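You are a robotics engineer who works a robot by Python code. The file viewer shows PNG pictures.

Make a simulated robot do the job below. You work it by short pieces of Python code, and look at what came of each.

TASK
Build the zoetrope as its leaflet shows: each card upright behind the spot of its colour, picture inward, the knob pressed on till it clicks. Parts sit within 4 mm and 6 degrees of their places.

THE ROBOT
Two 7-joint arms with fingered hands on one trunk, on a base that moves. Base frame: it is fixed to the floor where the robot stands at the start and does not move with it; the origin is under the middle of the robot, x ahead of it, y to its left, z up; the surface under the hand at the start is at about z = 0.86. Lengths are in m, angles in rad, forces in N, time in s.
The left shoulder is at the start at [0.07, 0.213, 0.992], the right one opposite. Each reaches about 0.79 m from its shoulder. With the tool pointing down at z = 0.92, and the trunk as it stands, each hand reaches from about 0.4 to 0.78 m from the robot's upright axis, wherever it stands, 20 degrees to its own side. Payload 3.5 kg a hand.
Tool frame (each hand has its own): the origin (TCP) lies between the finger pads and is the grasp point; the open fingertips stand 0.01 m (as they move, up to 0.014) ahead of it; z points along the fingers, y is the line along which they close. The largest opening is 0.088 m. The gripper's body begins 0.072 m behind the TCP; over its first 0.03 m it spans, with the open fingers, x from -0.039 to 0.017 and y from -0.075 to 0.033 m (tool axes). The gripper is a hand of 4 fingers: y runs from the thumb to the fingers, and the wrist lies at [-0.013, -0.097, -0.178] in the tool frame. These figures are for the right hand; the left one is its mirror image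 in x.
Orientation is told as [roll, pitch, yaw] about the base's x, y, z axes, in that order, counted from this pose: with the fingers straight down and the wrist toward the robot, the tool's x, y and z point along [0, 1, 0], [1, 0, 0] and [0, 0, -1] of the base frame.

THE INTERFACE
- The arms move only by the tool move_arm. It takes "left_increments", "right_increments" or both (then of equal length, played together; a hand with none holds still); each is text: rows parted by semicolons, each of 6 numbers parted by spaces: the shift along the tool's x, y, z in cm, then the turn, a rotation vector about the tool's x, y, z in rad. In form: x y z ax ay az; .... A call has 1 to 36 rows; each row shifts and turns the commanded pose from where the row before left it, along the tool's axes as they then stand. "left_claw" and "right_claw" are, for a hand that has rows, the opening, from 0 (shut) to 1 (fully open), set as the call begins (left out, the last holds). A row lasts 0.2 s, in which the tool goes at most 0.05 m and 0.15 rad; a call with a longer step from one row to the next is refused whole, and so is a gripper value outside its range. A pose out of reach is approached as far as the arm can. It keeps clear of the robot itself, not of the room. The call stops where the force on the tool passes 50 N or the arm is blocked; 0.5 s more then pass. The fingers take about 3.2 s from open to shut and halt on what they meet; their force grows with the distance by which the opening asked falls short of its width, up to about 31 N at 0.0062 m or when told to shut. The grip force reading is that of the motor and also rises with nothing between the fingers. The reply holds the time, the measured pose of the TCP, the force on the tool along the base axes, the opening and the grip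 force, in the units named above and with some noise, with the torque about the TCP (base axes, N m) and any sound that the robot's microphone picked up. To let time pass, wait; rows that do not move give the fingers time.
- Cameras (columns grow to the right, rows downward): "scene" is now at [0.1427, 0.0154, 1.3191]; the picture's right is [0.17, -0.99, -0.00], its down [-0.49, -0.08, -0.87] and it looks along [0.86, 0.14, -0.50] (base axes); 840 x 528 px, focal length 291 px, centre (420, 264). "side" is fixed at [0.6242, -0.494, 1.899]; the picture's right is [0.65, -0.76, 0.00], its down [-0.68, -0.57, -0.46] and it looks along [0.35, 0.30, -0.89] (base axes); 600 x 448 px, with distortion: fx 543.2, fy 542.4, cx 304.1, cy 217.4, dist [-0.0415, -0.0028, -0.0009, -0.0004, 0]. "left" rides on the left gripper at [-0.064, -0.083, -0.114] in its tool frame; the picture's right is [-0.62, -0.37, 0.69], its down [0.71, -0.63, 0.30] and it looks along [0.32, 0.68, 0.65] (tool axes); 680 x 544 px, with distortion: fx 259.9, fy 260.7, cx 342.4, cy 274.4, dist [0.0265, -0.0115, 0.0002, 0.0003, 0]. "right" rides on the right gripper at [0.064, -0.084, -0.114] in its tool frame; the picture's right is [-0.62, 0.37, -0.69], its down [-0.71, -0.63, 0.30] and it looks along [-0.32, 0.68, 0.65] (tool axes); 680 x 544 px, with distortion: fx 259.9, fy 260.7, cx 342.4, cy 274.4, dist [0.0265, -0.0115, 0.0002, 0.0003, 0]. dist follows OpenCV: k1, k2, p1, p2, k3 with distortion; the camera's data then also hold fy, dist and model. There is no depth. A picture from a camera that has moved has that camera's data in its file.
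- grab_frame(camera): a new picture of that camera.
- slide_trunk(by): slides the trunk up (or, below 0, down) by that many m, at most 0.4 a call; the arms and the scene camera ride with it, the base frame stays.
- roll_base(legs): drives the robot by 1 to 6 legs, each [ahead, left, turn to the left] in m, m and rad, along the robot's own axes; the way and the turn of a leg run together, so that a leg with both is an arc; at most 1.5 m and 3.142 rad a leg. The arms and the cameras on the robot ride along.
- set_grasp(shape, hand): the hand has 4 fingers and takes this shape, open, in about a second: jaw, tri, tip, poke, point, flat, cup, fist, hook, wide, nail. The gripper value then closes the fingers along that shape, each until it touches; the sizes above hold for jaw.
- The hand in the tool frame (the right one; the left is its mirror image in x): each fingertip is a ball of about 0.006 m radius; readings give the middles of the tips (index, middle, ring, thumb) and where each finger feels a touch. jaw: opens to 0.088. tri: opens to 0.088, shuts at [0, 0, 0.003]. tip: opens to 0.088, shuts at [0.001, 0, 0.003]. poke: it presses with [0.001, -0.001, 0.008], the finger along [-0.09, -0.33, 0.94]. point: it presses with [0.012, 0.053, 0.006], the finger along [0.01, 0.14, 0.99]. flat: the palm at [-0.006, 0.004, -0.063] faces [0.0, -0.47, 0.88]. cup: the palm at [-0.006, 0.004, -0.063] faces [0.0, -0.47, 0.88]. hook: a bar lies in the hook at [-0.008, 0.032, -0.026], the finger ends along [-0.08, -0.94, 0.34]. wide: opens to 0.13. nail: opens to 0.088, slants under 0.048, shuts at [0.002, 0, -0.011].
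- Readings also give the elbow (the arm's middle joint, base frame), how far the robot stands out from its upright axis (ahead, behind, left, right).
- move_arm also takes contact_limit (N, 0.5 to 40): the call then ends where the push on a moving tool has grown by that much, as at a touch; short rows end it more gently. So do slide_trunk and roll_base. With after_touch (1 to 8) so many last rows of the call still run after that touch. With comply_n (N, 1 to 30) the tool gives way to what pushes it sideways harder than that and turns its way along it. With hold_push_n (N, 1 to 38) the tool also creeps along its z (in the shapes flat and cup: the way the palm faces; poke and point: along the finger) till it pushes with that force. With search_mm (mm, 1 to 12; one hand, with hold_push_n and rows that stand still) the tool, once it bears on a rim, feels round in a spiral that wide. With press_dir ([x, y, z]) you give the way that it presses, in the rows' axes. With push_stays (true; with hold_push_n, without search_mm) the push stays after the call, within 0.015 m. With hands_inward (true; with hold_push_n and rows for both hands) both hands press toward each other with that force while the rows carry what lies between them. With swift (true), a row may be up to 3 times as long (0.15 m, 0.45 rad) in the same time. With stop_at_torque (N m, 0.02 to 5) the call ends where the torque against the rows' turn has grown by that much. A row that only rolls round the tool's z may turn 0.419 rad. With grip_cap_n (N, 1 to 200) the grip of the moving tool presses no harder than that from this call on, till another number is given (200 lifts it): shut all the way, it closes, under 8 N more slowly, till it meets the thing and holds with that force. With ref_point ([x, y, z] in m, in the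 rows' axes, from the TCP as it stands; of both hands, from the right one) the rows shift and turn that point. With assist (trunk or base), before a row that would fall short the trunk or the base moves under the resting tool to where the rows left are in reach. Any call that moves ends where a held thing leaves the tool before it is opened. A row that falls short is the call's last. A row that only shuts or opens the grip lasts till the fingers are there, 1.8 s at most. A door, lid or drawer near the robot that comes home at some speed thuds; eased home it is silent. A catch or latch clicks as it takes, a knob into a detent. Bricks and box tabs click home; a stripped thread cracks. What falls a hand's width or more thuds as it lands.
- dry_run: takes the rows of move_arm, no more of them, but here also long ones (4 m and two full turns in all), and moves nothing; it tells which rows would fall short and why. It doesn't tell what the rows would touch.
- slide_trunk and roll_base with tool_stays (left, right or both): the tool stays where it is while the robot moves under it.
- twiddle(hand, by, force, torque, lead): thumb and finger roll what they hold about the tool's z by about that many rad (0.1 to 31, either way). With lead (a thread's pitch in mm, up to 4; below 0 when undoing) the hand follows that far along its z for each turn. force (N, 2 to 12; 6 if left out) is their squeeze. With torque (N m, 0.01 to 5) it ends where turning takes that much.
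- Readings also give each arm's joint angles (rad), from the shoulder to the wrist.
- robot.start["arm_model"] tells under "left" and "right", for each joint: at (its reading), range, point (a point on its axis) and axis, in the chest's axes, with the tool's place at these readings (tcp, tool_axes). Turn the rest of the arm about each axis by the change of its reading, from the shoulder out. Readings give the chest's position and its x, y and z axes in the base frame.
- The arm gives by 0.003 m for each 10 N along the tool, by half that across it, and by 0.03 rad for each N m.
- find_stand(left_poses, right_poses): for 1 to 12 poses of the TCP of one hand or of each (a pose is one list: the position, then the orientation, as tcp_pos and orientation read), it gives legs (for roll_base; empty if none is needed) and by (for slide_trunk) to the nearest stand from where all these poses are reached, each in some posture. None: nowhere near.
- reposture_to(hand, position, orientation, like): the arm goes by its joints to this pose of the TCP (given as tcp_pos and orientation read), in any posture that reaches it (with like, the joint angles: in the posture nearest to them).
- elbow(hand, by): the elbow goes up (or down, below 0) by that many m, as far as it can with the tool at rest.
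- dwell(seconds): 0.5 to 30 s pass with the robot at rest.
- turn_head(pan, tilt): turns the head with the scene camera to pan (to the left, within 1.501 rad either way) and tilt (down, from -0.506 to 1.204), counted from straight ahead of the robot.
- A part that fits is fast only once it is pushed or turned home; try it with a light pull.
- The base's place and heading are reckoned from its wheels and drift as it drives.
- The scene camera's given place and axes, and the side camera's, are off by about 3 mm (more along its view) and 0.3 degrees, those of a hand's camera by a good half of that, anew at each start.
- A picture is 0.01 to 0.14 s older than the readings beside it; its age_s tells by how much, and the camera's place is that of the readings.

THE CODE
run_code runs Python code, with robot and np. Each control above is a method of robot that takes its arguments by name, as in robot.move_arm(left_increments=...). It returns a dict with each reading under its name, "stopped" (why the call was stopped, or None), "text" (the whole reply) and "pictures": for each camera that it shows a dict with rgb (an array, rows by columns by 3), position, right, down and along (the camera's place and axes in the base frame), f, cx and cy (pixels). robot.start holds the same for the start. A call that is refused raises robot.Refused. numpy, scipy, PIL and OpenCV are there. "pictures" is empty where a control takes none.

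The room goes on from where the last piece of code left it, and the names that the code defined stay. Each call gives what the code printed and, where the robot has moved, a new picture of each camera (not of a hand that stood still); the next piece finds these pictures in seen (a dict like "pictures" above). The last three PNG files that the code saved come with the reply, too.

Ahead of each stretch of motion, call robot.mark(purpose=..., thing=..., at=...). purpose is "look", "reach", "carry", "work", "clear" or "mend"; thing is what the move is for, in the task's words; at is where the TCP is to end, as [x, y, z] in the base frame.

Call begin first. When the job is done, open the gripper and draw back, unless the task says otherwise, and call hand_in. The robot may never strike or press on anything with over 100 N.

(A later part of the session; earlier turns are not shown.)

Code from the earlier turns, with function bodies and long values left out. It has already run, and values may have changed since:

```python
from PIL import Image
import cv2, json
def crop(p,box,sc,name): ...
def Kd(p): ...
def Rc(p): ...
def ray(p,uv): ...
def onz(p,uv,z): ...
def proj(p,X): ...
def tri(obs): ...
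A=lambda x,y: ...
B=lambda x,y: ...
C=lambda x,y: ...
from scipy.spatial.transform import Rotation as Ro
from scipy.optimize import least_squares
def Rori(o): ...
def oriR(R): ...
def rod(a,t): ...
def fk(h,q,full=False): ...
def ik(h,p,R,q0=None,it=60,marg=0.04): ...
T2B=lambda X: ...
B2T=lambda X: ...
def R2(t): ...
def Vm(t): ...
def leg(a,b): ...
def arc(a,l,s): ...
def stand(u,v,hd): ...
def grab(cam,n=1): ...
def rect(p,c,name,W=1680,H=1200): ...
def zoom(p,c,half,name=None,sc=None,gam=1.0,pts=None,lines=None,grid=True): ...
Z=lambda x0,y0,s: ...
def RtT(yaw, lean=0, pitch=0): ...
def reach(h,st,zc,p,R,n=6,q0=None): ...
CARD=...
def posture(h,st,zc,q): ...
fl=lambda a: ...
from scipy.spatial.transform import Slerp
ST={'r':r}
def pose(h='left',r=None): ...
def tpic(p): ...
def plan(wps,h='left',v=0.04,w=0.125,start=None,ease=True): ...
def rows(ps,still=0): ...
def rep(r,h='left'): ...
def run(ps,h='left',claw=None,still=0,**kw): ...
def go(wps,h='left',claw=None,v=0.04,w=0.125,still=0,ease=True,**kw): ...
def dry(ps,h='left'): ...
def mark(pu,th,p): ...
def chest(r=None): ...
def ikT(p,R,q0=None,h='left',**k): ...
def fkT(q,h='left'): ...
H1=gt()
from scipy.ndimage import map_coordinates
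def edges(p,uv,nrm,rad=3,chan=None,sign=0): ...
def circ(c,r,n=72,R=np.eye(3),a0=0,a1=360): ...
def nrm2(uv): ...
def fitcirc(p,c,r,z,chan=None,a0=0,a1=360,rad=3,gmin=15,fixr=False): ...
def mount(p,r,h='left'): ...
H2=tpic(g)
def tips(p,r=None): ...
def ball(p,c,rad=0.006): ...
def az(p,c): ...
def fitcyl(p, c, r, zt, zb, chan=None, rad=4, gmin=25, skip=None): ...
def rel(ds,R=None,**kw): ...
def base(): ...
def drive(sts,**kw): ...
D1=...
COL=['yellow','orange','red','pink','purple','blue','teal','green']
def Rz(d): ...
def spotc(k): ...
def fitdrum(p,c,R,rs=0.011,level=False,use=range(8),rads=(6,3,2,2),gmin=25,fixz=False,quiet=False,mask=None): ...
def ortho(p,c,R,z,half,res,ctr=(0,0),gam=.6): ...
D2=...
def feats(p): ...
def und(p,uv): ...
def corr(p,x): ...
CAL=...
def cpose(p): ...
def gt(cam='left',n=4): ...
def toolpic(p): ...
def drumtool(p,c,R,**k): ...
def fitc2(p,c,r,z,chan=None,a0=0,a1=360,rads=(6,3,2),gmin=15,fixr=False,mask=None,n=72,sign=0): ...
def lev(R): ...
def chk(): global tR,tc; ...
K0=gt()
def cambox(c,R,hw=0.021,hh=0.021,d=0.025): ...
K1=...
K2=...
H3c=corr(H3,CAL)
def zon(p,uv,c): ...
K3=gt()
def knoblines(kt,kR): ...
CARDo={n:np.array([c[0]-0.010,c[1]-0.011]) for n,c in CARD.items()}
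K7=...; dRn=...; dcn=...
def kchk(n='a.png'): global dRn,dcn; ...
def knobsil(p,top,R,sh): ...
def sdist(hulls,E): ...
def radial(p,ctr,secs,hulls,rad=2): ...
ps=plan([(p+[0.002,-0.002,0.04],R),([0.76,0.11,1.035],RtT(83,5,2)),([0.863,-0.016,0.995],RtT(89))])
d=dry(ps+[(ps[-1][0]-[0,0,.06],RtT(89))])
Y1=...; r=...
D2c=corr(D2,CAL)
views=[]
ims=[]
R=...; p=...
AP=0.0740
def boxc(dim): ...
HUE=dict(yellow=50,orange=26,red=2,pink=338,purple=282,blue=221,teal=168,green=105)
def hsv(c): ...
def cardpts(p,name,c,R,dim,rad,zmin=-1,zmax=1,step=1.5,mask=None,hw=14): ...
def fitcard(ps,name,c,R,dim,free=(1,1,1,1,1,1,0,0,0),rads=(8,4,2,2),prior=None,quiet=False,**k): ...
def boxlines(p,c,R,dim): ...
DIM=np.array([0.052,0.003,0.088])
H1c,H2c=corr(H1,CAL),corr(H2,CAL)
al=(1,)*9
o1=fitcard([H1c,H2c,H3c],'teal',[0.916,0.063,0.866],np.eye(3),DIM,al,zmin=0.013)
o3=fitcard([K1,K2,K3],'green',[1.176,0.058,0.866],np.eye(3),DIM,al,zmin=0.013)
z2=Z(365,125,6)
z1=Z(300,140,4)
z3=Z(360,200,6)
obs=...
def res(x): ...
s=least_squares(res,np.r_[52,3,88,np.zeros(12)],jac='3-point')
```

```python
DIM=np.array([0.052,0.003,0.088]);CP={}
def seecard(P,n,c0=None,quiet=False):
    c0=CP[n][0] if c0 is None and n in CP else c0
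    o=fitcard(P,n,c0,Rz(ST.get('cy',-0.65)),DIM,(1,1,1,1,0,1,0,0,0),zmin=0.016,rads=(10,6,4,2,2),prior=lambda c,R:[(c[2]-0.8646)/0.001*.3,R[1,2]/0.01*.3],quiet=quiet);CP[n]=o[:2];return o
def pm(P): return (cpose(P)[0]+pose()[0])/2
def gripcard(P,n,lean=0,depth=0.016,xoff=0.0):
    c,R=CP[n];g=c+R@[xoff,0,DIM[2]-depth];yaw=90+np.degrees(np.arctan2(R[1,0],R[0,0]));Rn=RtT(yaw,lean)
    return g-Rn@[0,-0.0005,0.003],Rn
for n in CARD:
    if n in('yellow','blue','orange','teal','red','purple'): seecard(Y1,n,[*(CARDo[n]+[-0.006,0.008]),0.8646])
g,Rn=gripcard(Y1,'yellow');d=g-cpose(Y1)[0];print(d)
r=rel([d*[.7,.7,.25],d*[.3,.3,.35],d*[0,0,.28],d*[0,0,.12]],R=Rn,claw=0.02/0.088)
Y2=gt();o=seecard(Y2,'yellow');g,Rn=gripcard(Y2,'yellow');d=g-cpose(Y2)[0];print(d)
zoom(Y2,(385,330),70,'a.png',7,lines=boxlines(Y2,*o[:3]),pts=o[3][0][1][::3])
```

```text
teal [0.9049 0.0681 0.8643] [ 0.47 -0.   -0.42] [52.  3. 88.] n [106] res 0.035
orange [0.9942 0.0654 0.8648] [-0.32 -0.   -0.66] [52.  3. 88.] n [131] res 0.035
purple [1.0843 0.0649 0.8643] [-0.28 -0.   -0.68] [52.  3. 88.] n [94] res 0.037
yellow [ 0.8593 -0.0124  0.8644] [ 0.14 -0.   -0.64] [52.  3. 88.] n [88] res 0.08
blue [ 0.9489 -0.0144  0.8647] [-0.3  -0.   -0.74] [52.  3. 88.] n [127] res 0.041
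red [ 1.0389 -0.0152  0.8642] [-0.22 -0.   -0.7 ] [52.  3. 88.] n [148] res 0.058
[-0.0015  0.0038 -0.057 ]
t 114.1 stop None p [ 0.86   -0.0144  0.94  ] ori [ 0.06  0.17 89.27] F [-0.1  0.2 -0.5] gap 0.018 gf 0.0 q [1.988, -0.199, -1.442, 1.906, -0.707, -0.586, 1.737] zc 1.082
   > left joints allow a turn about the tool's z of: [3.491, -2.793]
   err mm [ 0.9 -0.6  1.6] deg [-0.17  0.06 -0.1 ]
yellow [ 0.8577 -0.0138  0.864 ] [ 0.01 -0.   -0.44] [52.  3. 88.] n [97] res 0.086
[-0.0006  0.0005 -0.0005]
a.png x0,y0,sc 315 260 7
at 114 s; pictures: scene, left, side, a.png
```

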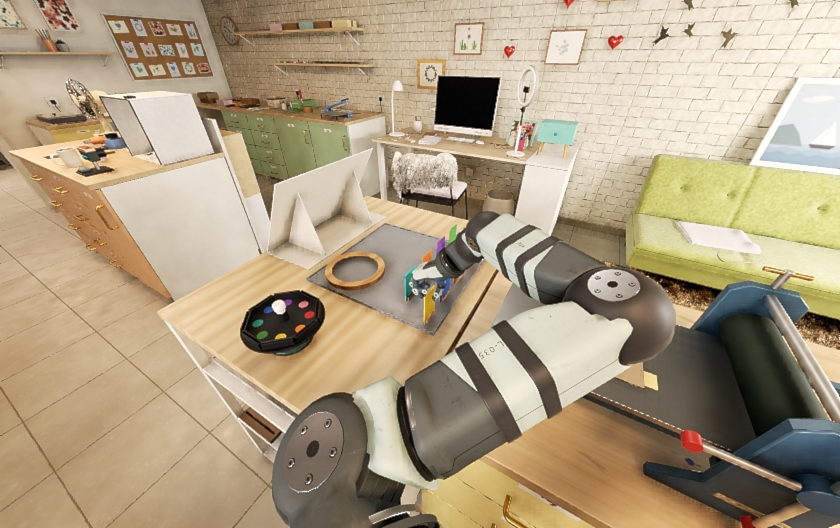

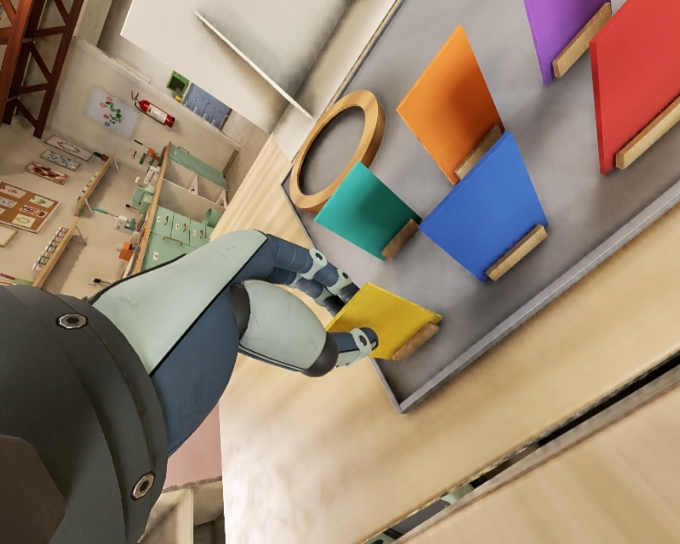

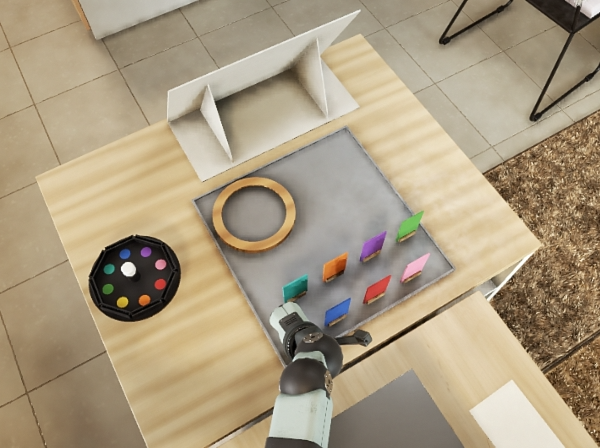

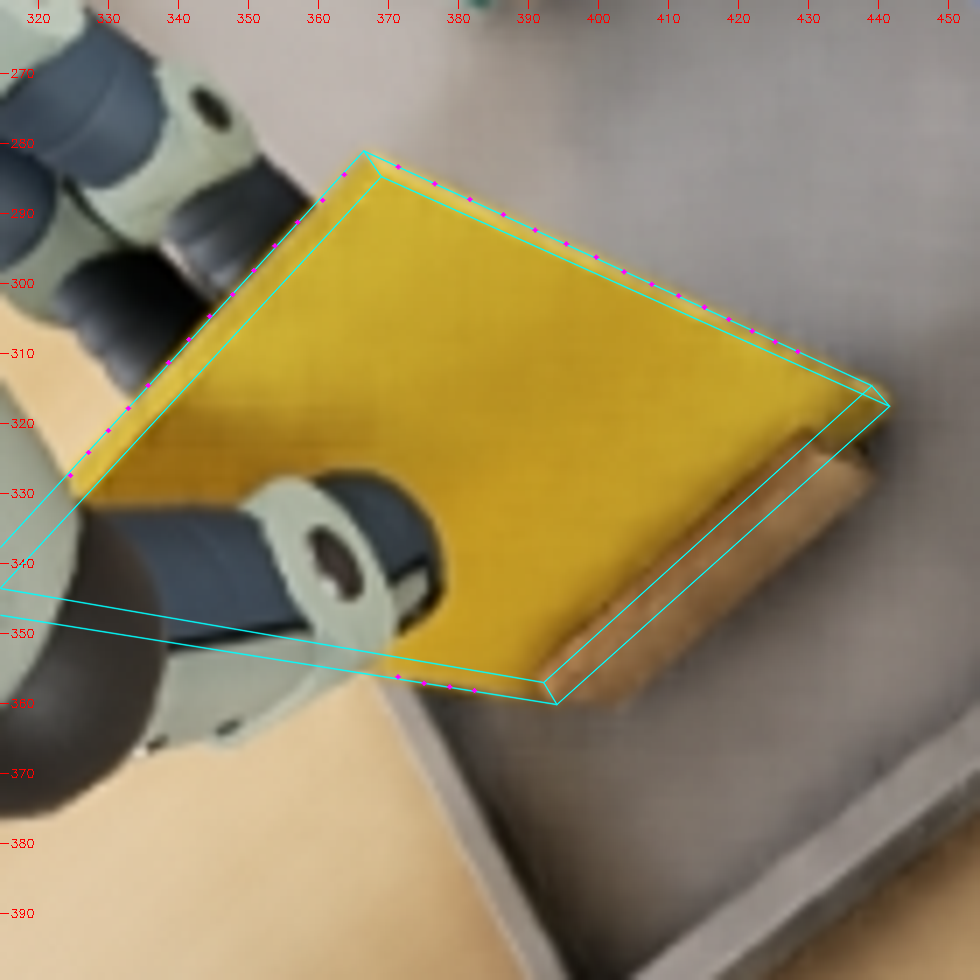

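```python
def intool(P,c,R):
    t,Rt=cpose(P);return Rt.T@(c-t),Rt.T@R
HC={}
def held(P,n,name=None,zmin=-1,quiet=False,rads=(8,5,3,2,2),wz=1.0):
    c0,R0_=HC['ref'];gl=R0_.T@(np.array([0,0,0.003])-c0);gl[1]=0
    pr=lambda c,R:((c+R@gl)-[0,HC.get('y',-0.0005),0.003])/[0.002,0.0007,0.0007/wz]*.3
    o=fitcard(toolpic(P),n,*HC['now'],DIM,zmin=zmin,rads=rads,prior=pr,quiet=True);HC['now']=o[:2];c,R=o[:2]
    if not quiet:print('held',n,'bottom',(c*1e3).round(2),'grip pt',((c+R@gl)*1e3).round(2),'rot',np.degrees(Ro.from_matrix(R@R0_.T).as_rotvec()).round(2),'n',len(o[3][0][0]))
    if name:zoom(P,(385,330),70,name,7,gam=.7,lines=boxlines(toolpic(P),*o[:3]),pts=o[3][0][1][::3])
    return c,R
HC['ref']=HC['now']=intool(Y2,*CP['yellow'])
r=rel([[0,0.0004,0]],claw=0,still=6,grip_cap_n=15);print(r['left_fingertips'])
Y3=gt();held(Y3,'yellow',zmin=0.016)
mark('carry','yellow card',dcn+dRn@[AP,0,0.075])
if r['left_grasp_force']>8:
    r=rel([[0,0,0.006],[0,0,0.012],[0,0,0.02],[0,0,0.02]])
    Y4=gt();held(Y4,'yellow','a.png')
```

```text
t 116.6 stop None p [ 0.8595 -0.0141  0.9391] ori [ 0.06  0.17 89.27] F [0.3 0.2 0.3] gap 0.0 gf 15.6 q [1.988, -0.197, -1.442, 1.902, -0.705, -0.585, 1.737] zc 1.082
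   > left_mean force: [-0.14, 0.28, 0.09]
   > left_touch: [[-0.0024, 0.0014, 0.004], [0.0081, 0.001, 0.0038], -, [0.0014, -0.0017, 0.002]]
   > right_mean force: [-0.02, -0.02, 0.12]
   > left joints allow a turn about the tool's z of: [3.491, -2.793]
   err mm [-0.5 -0.2 -0.9] deg [0. 0. 0.]
[[-0.0023, 0.0037, 0.0043], [0.0092, 0.0038, 0.0032], [0.021, -0.0033, -0.0537], [0.0007, -0.0053, 0.0019]]
held yellow bottom [ 4.48 -0.91 74.04] grip pt [2.1  0.51 1.56] rot [1.42 1.45 0.61] n 107
t 117.9 stop None p [ 0.86   -0.0132  0.9967] ori [ 0.17  0.17 89.27] F [0.1 0.6 0.4] gap 0.0 gf 14.5 q [2.094, -0.208, -1.511, 1.854, -0.724, -0.723, 1.674] zc 1.0819
   > left_touch: [[-0.0055, -0.0024, 0.003], [0.0077, 0.0024, 0.0027], -, [0.0006, -0.0031, 0.0018]]
   > left joints allow a turn about the tool's z of: [3.316, -2.793]
   err mm [ 0.4  0.9 -0.4] deg [ 0.    0.11 -0.  ]
held yellow bottom [ 0.54 -3.17 74.96] grip pt [2.37 0.   2.52] rot [ 2.6  -2.21 18.53] n 155
a.png x0,y0,sc 315 260 7
at 118 s; pictures: scene, left, side, a.png
```

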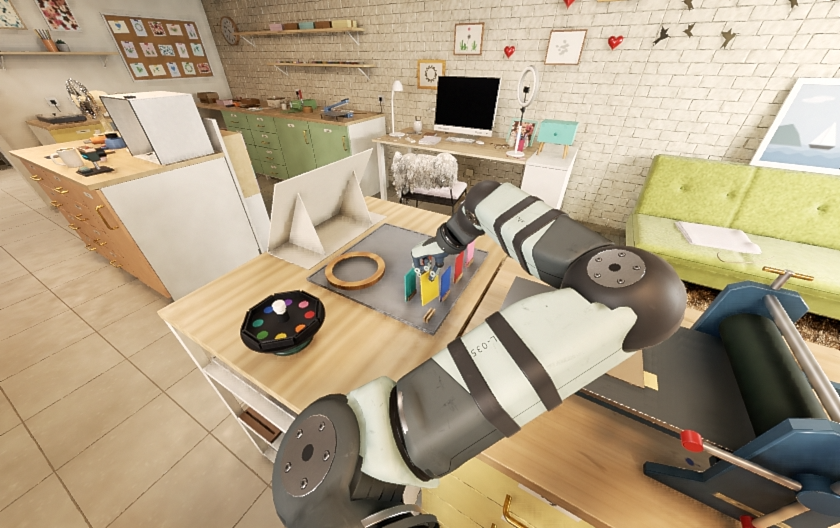

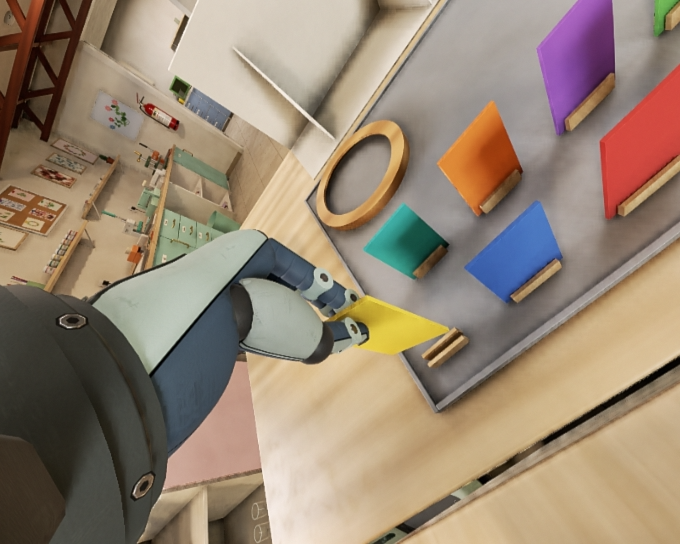

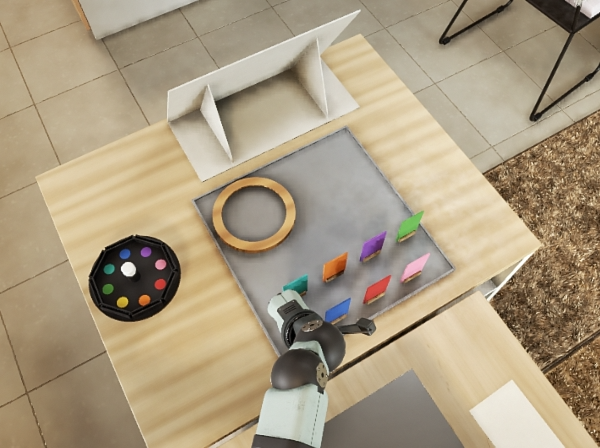

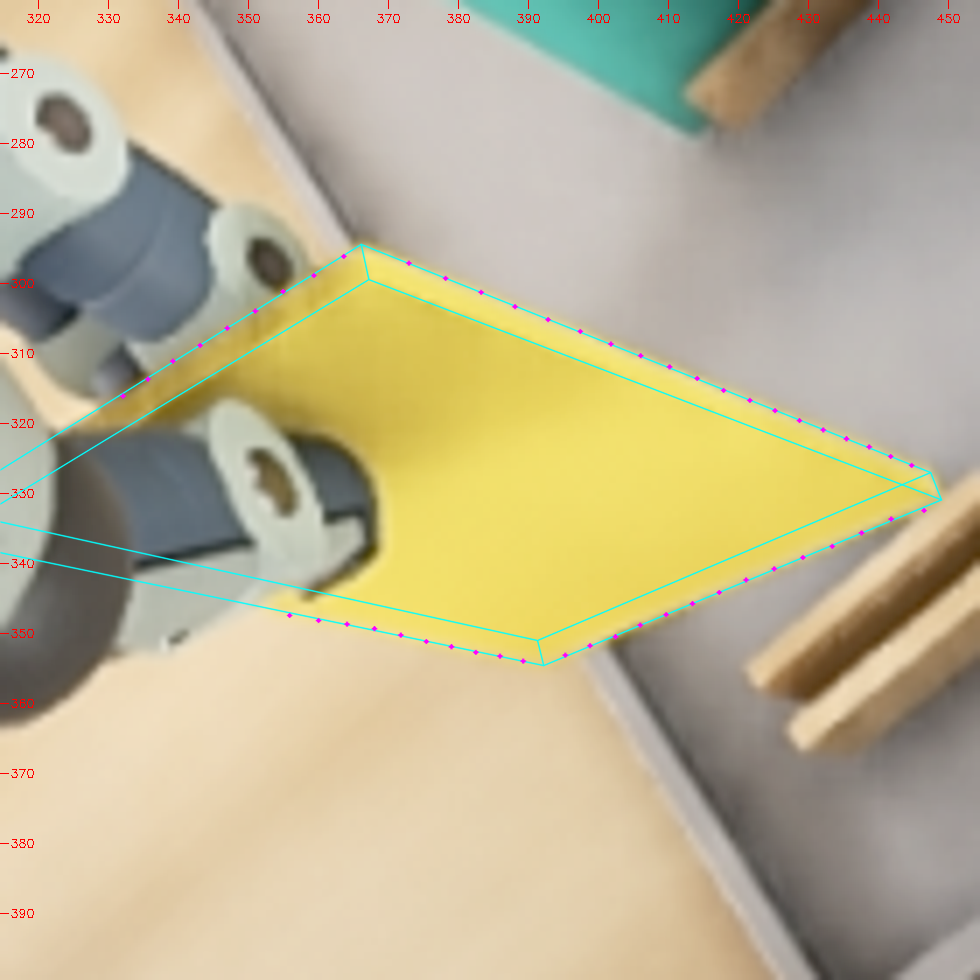

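```python
def slot(n,dc_,dR_,h=0.0):
    k=COL.index(n);return dc_+dR_@Rz(45*k)@[AP,0,h],dR_@Rz(45*k+90)
def toolfor(cw,Rw):
    c,R=HC['now'];Rt=Rw@R.T;return cw-Rt@c,Rt
def relslot(P,n,name=None,zmin=-1,rads=(6,3,2,2),use=range(8),**k):
    global dcn,dRn
    dcn,dRn=fitdrum(P,dcn,dRn,rs=0.01053,rads=rads,use=use);c,R=held(P,n,zmin=zmin,**k);t,Rt=cpose(P);cw,Rw=t+Rt@c,Rt@R;sc_,sR=slot(n,dcn,dRn)
    e=sR.T@(cw-sc_);a=np.degrees(Ro.from_matrix(sR.T@Rw).as_rotvec());print('card in slot frame mm',(e*1e3).round(2),'deg',a.round(2))
    if name:
        m=np.array([[a_*.0272,b_*.00285,.0133] for a_,b_ in((-1,-1),(1,-1),(1,1),(-1,1),(-1,-1))])@sR.T+sc_
        zoom(P,(400,335),75,name,7,gam=.6,lines=boxlines(P,cw,Rw,DIM)+[proj(P,m)])
    return e,a
HC['y']=0.0
pt,Rn=toolfor(*slot('yellow',dcn,dRn,0.028));p,R=pose()
ps=plan([(p+[-0.03,0.015,0.04],R),(pt+[0.04,-0.035,0.022],Rz(6)@Rn),(pt,Rn)],v=0.035);d=dry(ps+[(pt-[0,0,.028],Rn)])
if 'every row' in d['text']:
    r=run(ps,still=1);Y5=gt();relslot(Y5,'yellow','a.png')
```

```text
13 rows: every row is in reach
left fingertips at the last pose, as now bent (base frame): [[0.631, -0.03, 0.995], [0.625, -0.017, 0.996], [0.608, -0.015, 1.054], [0.619, -0.028, 0.996]]
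t 120.9 stop None p [0.5971 0.1882 1.0276] ori [ 1.95 -2.81 61.08] F [-0.4 -0.8 -1.3] gap 0.0 gf 15.4 q [2.702, 0.152, -2.288, 2.409, -0.716, -0.124, -0.126] zc 1.0799
   > left_touch: [[-0.0074, -0.0015, 0.0033], [0.0087, 0.0016, 0.003], -, [-0.0001, -0.0031, 0.0034]]
   > left joints allow a turn about the tool's z of: [0.698, -2.793]
   err mm [ 0.1 -1.3  1.4] deg [0.15 0.06 0.48]
drum [0.6484 0.2413 0.9236] [  -0.01    0.02 -137.66] rs 0.01054 res 0.065 [15, 40, 40, 40, 40, 16, 8, 0]
held yellow bottom [ 1.21 -2.88 74.1 ] grip pt [ 1.33 -0.07  1.62] rot [ 2.53 -0.65  7.98] n 156
card in slot frame mm [-1.55 -0.07 29.86] deg [ 0.2   1.49 10.96]
a.png x0,y0,sc 325 260 7
at 121 s; pictures: scene, left, side, a.png
```

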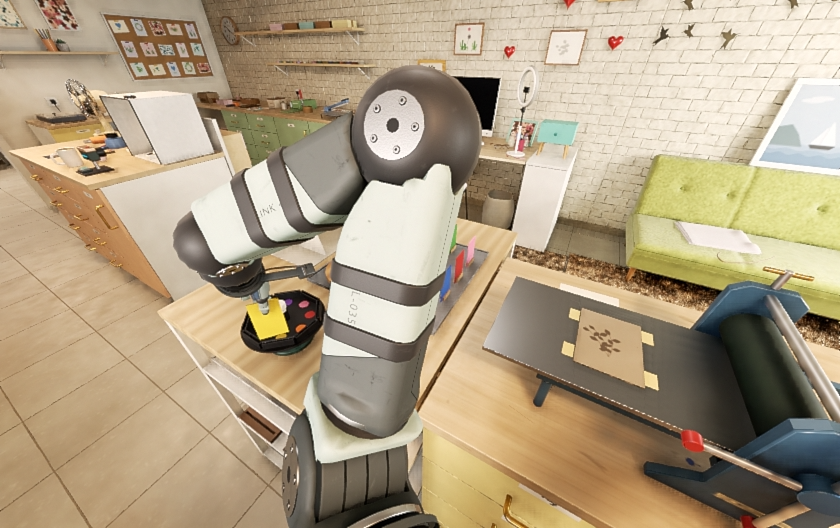

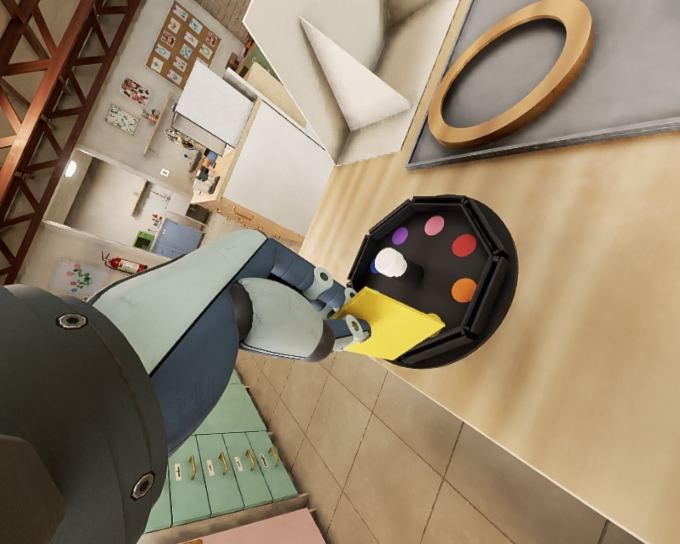

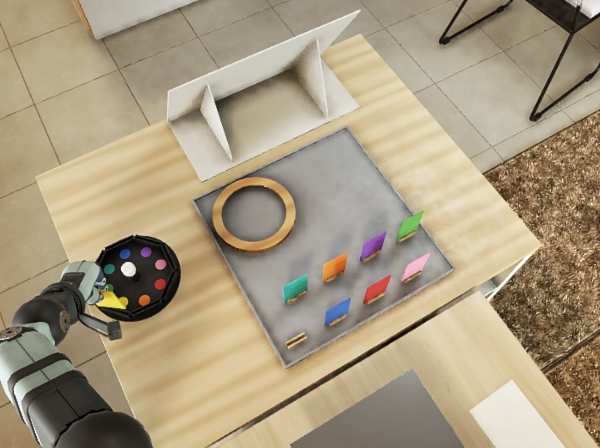

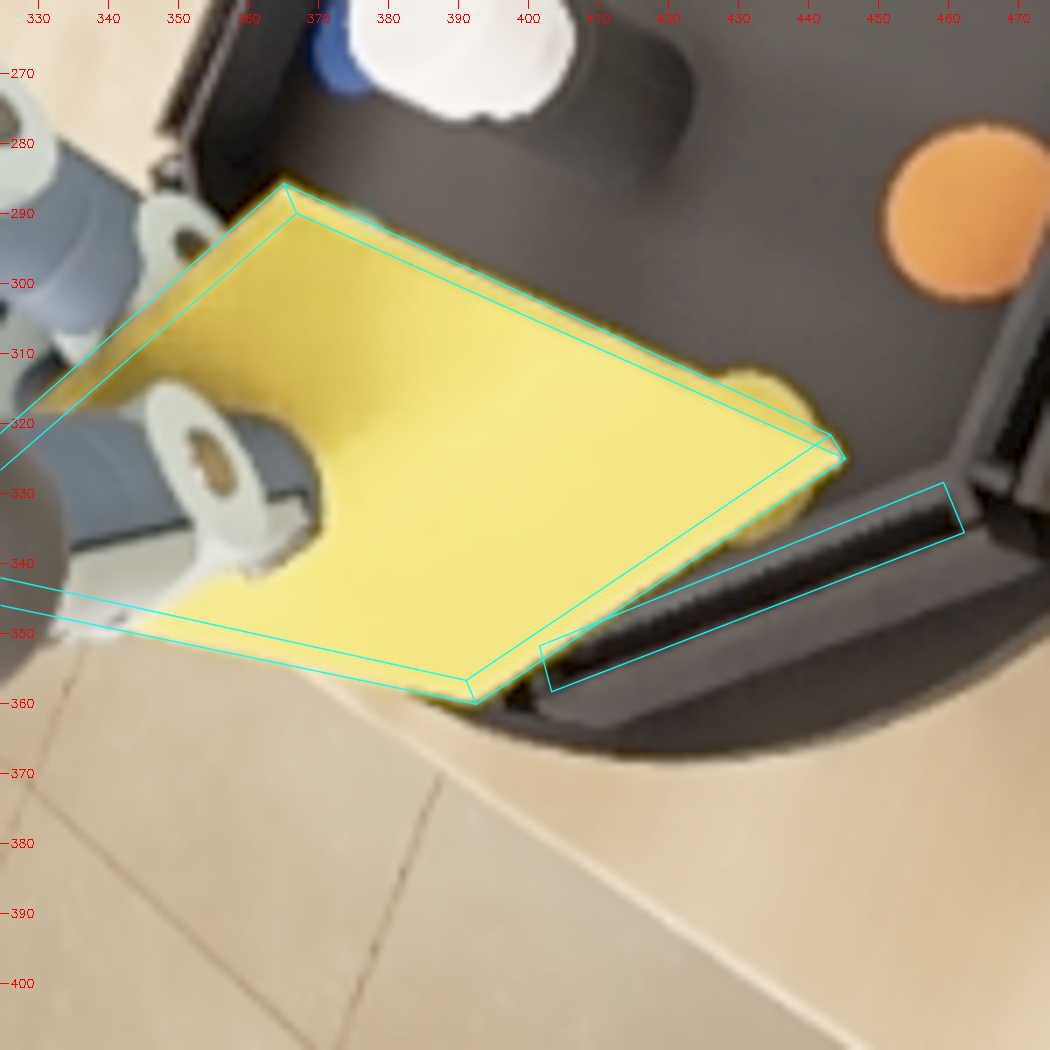

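```python
def align(P,n,h,still=1,check=True,dyaw=0,gain=1.0):
    cw,Rw=slot(n,dcn,dRn,h);pt,Rn=toolfor(cw,Rz(dyaw)@Rw);t,Rt=cpose(P)
    ps=plan([(pt,Rn)],start=(t,Rt),v=0.012,w=0.1)
    if check:
        d=robot.dry_run(left_increments=rows(ps+[(pt-[0,0,h],Rn)]))
        if 'every row' not in d['text']:print(d['text']);return None
    return run(ps,still=still)
r_=align(Y5,'yellow',0.0175,still=2)
if r_:Y6=gt();e,a=relslot(Y6,'yellow','a.png')
```

```text
t 122.1 stop None p [0.5968 0.1886 1.0139] ori [ 0.63 -2.29 49.73] F [0.1 0.7 0.2] gap 0.0 gf 14.4 q [2.85, 0.197, -2.337, 2.389, -0.798, -0.131, -0.374] zc 1.0802
   > left_mean force: [-0.08, 0.18, -0.08]
   > left_touch: [[-0.007, -0.001, 0.0032], [0.0089, 0.002, 0.0027], -, [-0.0003, -0.0033, 0.0031]]
   > right_mean force: [0.04, -0.12, -0.28]
   > left joints allow a turn about the tool's z of: [0.524, -2.967]
   err mm [ 1.7 -1.6 -1.4] deg [ 0.07  0.04 -0.38]
drum [0.651  0.2405 0.9227] [  -0.05   -0.11 -137.67] rs 0.01056 res 0.063 [6, 40, 40, 40, 32, 22, 1, 4]
held yellow bottom [ 1.33 -3.2  73.8 ] grip pt [ 1.25 -0.3   1.33] rot [ 2.61 -0.5   8.06] n 162
card in slot frame mm [-0.88 -0.54 17.24] deg [-0.13  0.3  -0.41]
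a.png x0,y0,sc 325 260 7
at 122 s; pictures: scene, left, side, a.png
```

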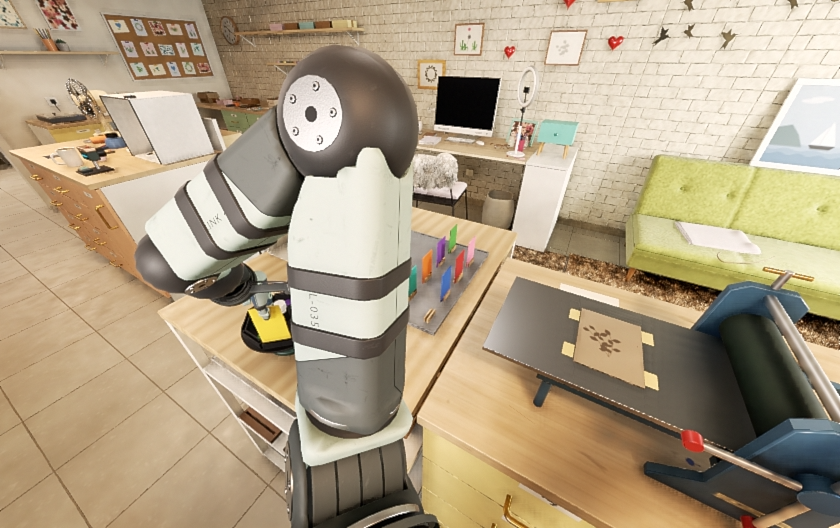

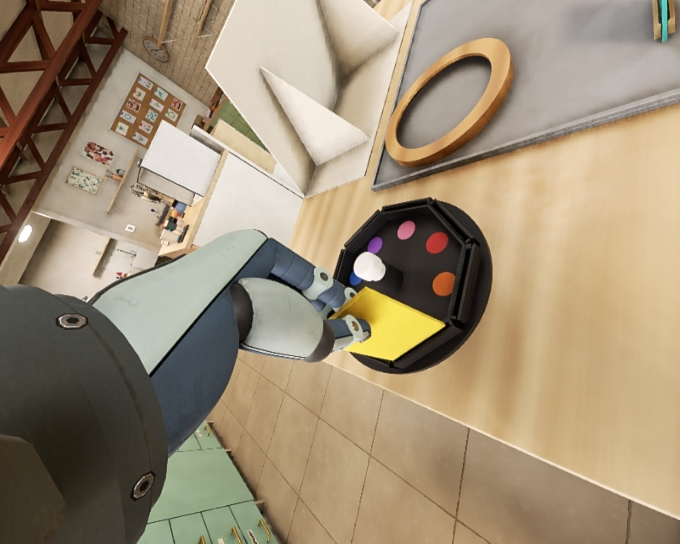

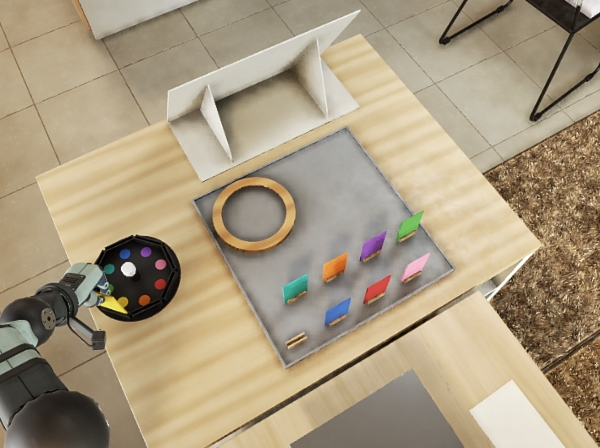

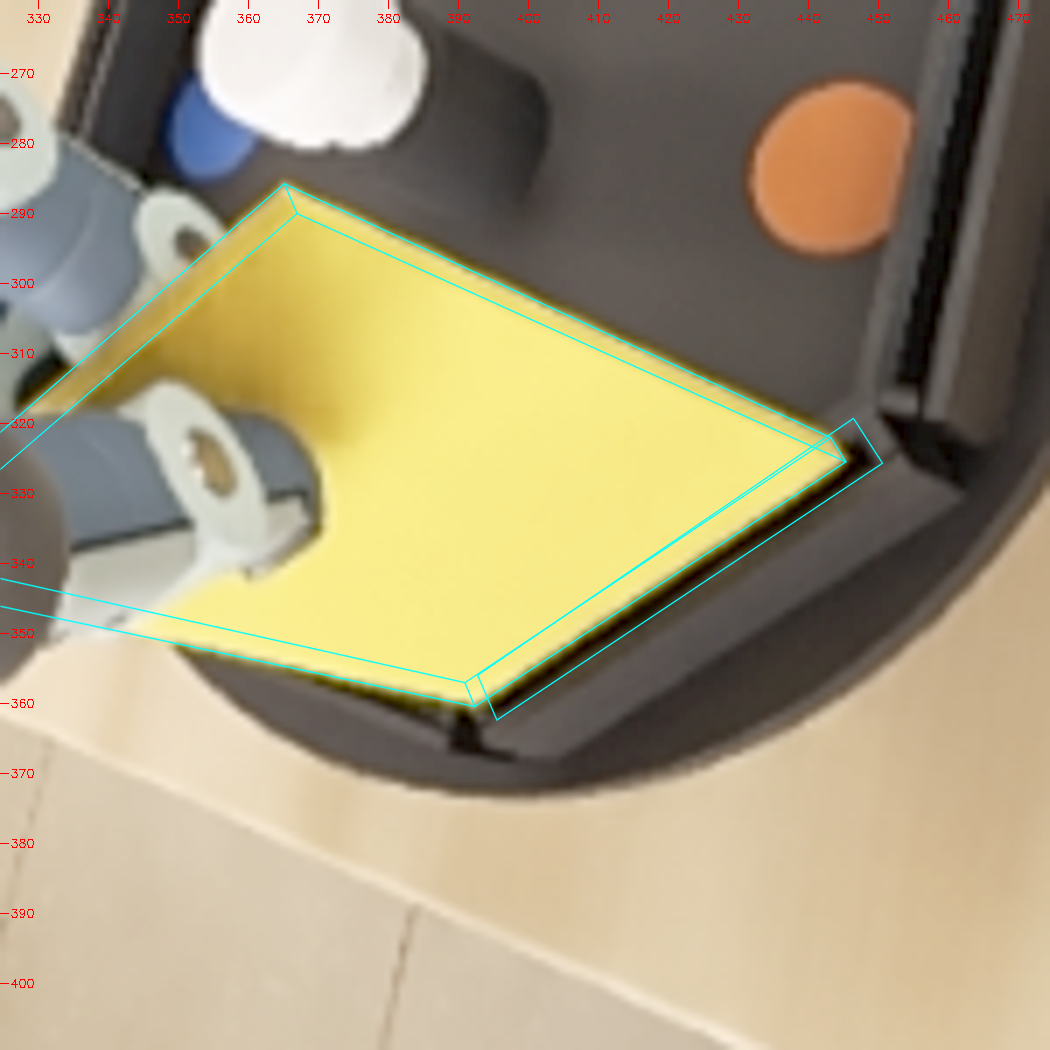

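```python
def insert(P,n,e,a=None,lim=3,extra=0.002):
    sc_,sR=slot(n,dcn,dRn);p,R=pose();d0=-sR@[e[0],e[1],0];Rn=R
    if a is not None:
        dRr=Ro.from_rotvec(-sR@np.radians(a)).as_matrix();hb=R@HC['now'][0];d0=d0+hb-dRr@hb;Rn=dRr@R
    tot=e[2]+extra;k=int(np.ceil((tot-0.002)/0.0025))
    return rel([d0+[0,0,-0.0005],[0,0,-0.0015]]+[[0,0,-(tot-0.002)/k]]*k,R=Rn,contact_limit=lim)
r=insert(Y6,'yellow',np.array([-0.00105,-0.0003,0.0168]),np.array([0,0.2,-0.3]))
Y7=gt();e,a=relslot(Y7,'yellow','a.png',zmin=0.017)
```

```text
t 124.4 stop None p [0.5966 0.1884 0.9966] ori [ 0.17 -1.95 50.36] F [-0.6  0.8  0.4] gap 0.0 gf 15.0 q [2.869, 0.237, -2.318, 2.416, -0.787, -0.068, -0.393] zc 1.0802
   > left_touch: [[-0.0074, -0.0009, 0.0022], [0.0092, 0.0013, 0.0033], -, [0.0001, -0.0024, 0.0026]]
   > left joints allow a turn about the tool's z of: [0.524, -2.967]
   err mm [-1.   0.2  1.5] deg [-0.41  0.    0.31]
drum [0.6493 0.2412 0.9238] [   0.38   -0.5  -137.63] rs 0.01056 res 0.062 [4, 35, 40, 40, 31, 21, 2, 0]
held yellow bottom [ 1.28 -3.6  73.58] grip pt [ 1.12 -0.55  1.11] rot [ 2.73 -0.45  8.41] n 105
card in slot frame mm [ 0.79 -1.26 -0.1 ] deg [-1.11 -0.21 -0.28]
a.png x0,y0,sc 325 260 7
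at 124 s; pictures: scene, left, side, a.png
```

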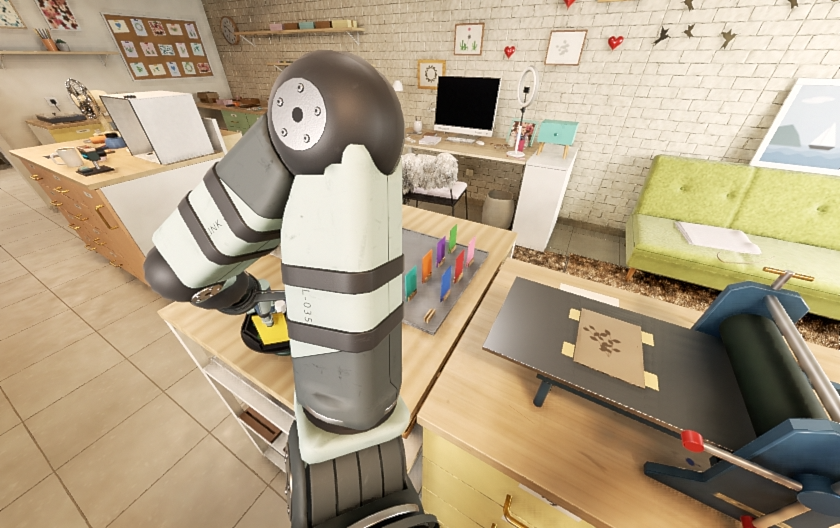

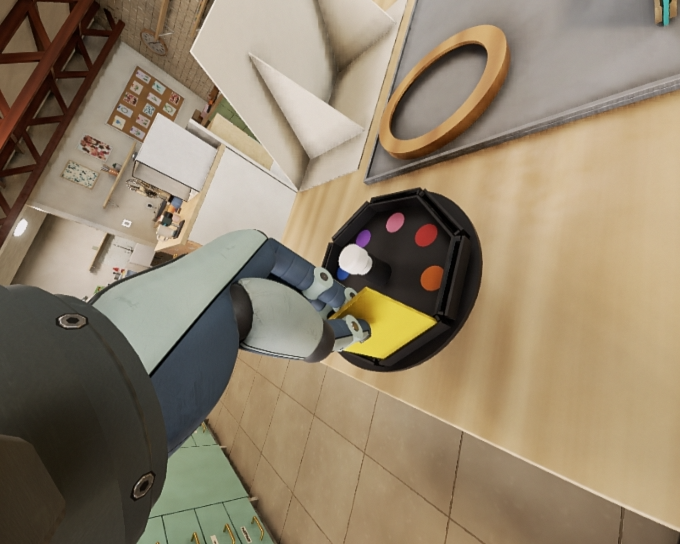

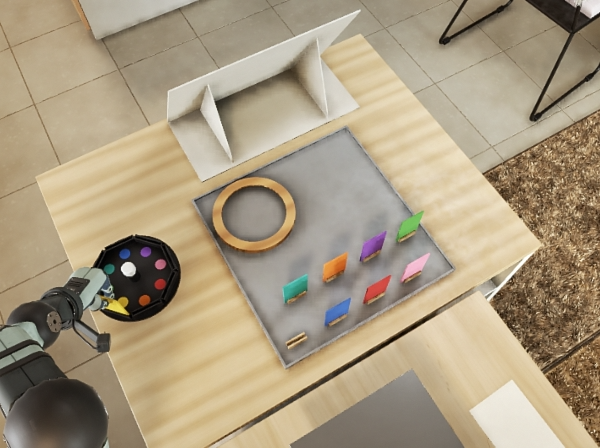

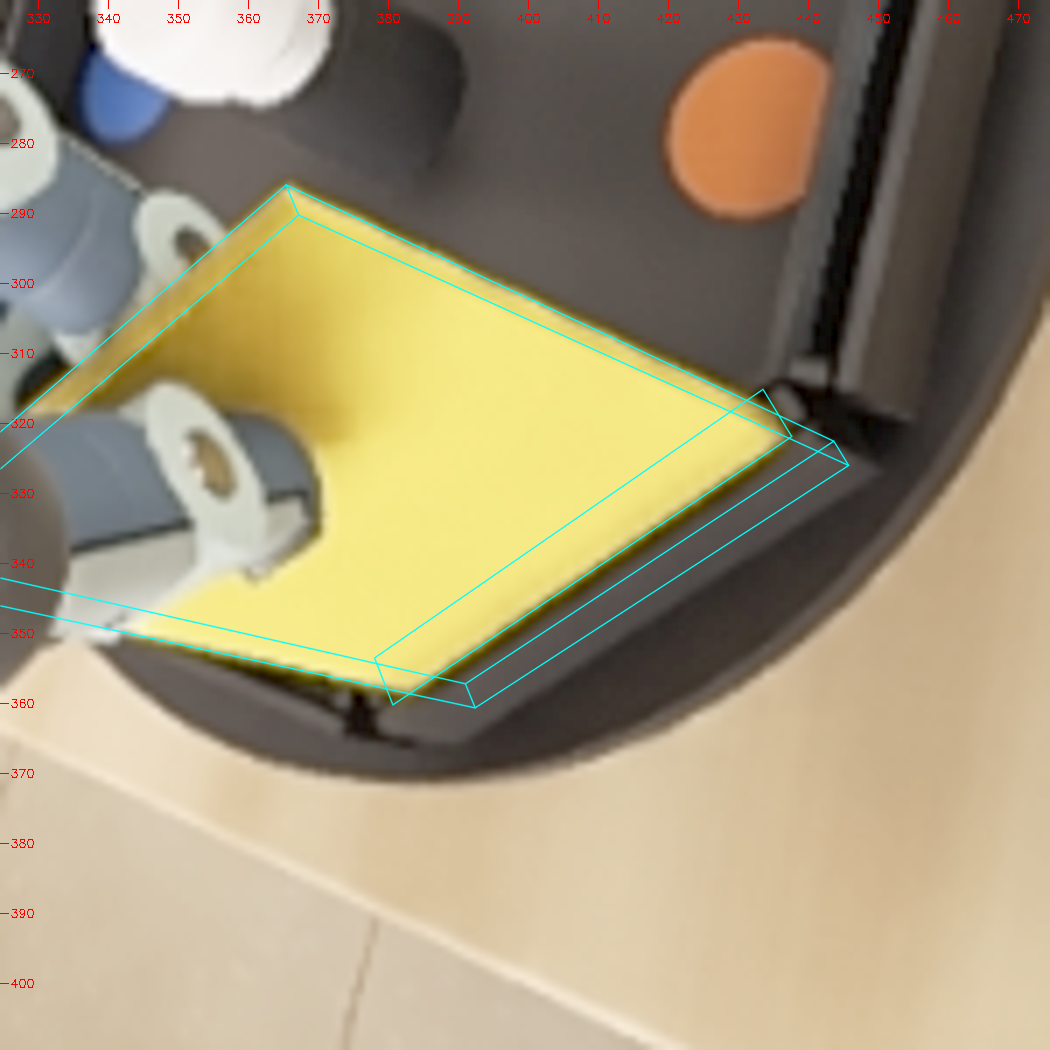

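```python
def leave_to(prev,n,lean=0,hover=0.04):
    p,R=pose();mark('clear',prev+' card',p+[0,0,0.04])
    run([pose()],claw=0.022/0.088,still=1)
    P=gt();g,Rn=gripcard(None,n,lean);mark('reach',n+' card',g)
    p,R=pose();mid=(p+g)/2;mid[2]=1.055;Rm=Slerp([0,1],Ro.from_matrix([R,Rn]))(0.5).as_matrix()
    ps=plan([(p+[0,0,0.036],R),(mid,Rm),(g+[-0.003,0,hover],Rn)]);d=robot.dry_run(left_increments=rows(ps+[(g,Rn)]))
    if 'every row' not in d['text']:print(d['text']);return P,None
    r=run(ps,still=1);print('elbow',B2T(r['left_elbow']));Q=gt();o=seecard(Q,n);return P,Q
def take(Q,n,lean=0,cap=15,claw=0,xoff=0):
    g,Rn=gripcard(Q,n,lean,xoff=xoff);d=g-cpose(Q)[0];print('to grip',d)
    assert np.linalg.norm(d[:2])<0.012
    rel([d*[.75,.75,.25],d*[.25,.25,.35],d*[0,0,.28],d*[0,0,.12]],R=Rn)
    P=gt();o=seecard(P,n);g,Rn=gripcard(P,n,lean,xoff=xoff);d=g-cpose(P)[0];print('left',d)
    assert np.linalg.norm(d)<0.004
    HC['ref']=HC['now']=intool(P,*CP[n])
    r=rel([[0,d[1],0]],claw=claw,still=7,grip_cap_n=cap);print(r['left_fingertips'])
    P=gt();held(P,n,zmin=0.016);return r
Pa,Q=leave_to('yellow','orange')
zoom(Pa,(400,335),75,'a.png',7,gam=.6)
sa=gt('scene',4);zoom(sa,(282,315),50,'b.png',9,gam=.7)
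```

```text
t 126.0 stop None p [0.597  0.1887 0.9958] ori [ 0.17 -1.95 50.36] F [-0.2 -0.7 -0.1] gap 0.024 gf 0.1 q [2.871, 0.239, -2.318, 2.416, -0.787, -0.066, -0.394] zc 1.0802
   > left_mean force: [-0.02, 0.1, 0.34]
   > right_mean force: [0.21, -0.02, -0.01]
   > left joints allow a turn about the tool's z of: [0.524, -2.967]
t 129.5 stop None p [0.9905 0.065  0.9819] ori [-0.06 -0.34 89.09] F [-0.3  0.3 -0.1] gap 0.024 gf 0.0 q [2.126, 0.326, -1.246, 1.127, -0.44, -0.97, 1.637] zc 1.0803
   > left joints allow a turn about the tool's z of: [2.094, -0.524]
   err mm [-0.7 -1.3  2.1] deg [ 0.34 -0.06 -0.24]
elbow [ 0.7248 -0.1687  1.215 ]
orange [0.9935 0.0641 0.8628] [-0.12 -0.   -0.72] [52.  3. 88.] n [91] res 0.046
a.png x0,y0,sc 325 260 7
b.png x0,y0,sc 232 265 9
at 129 s; pictures: scene, left, side, a.png, b.png
```

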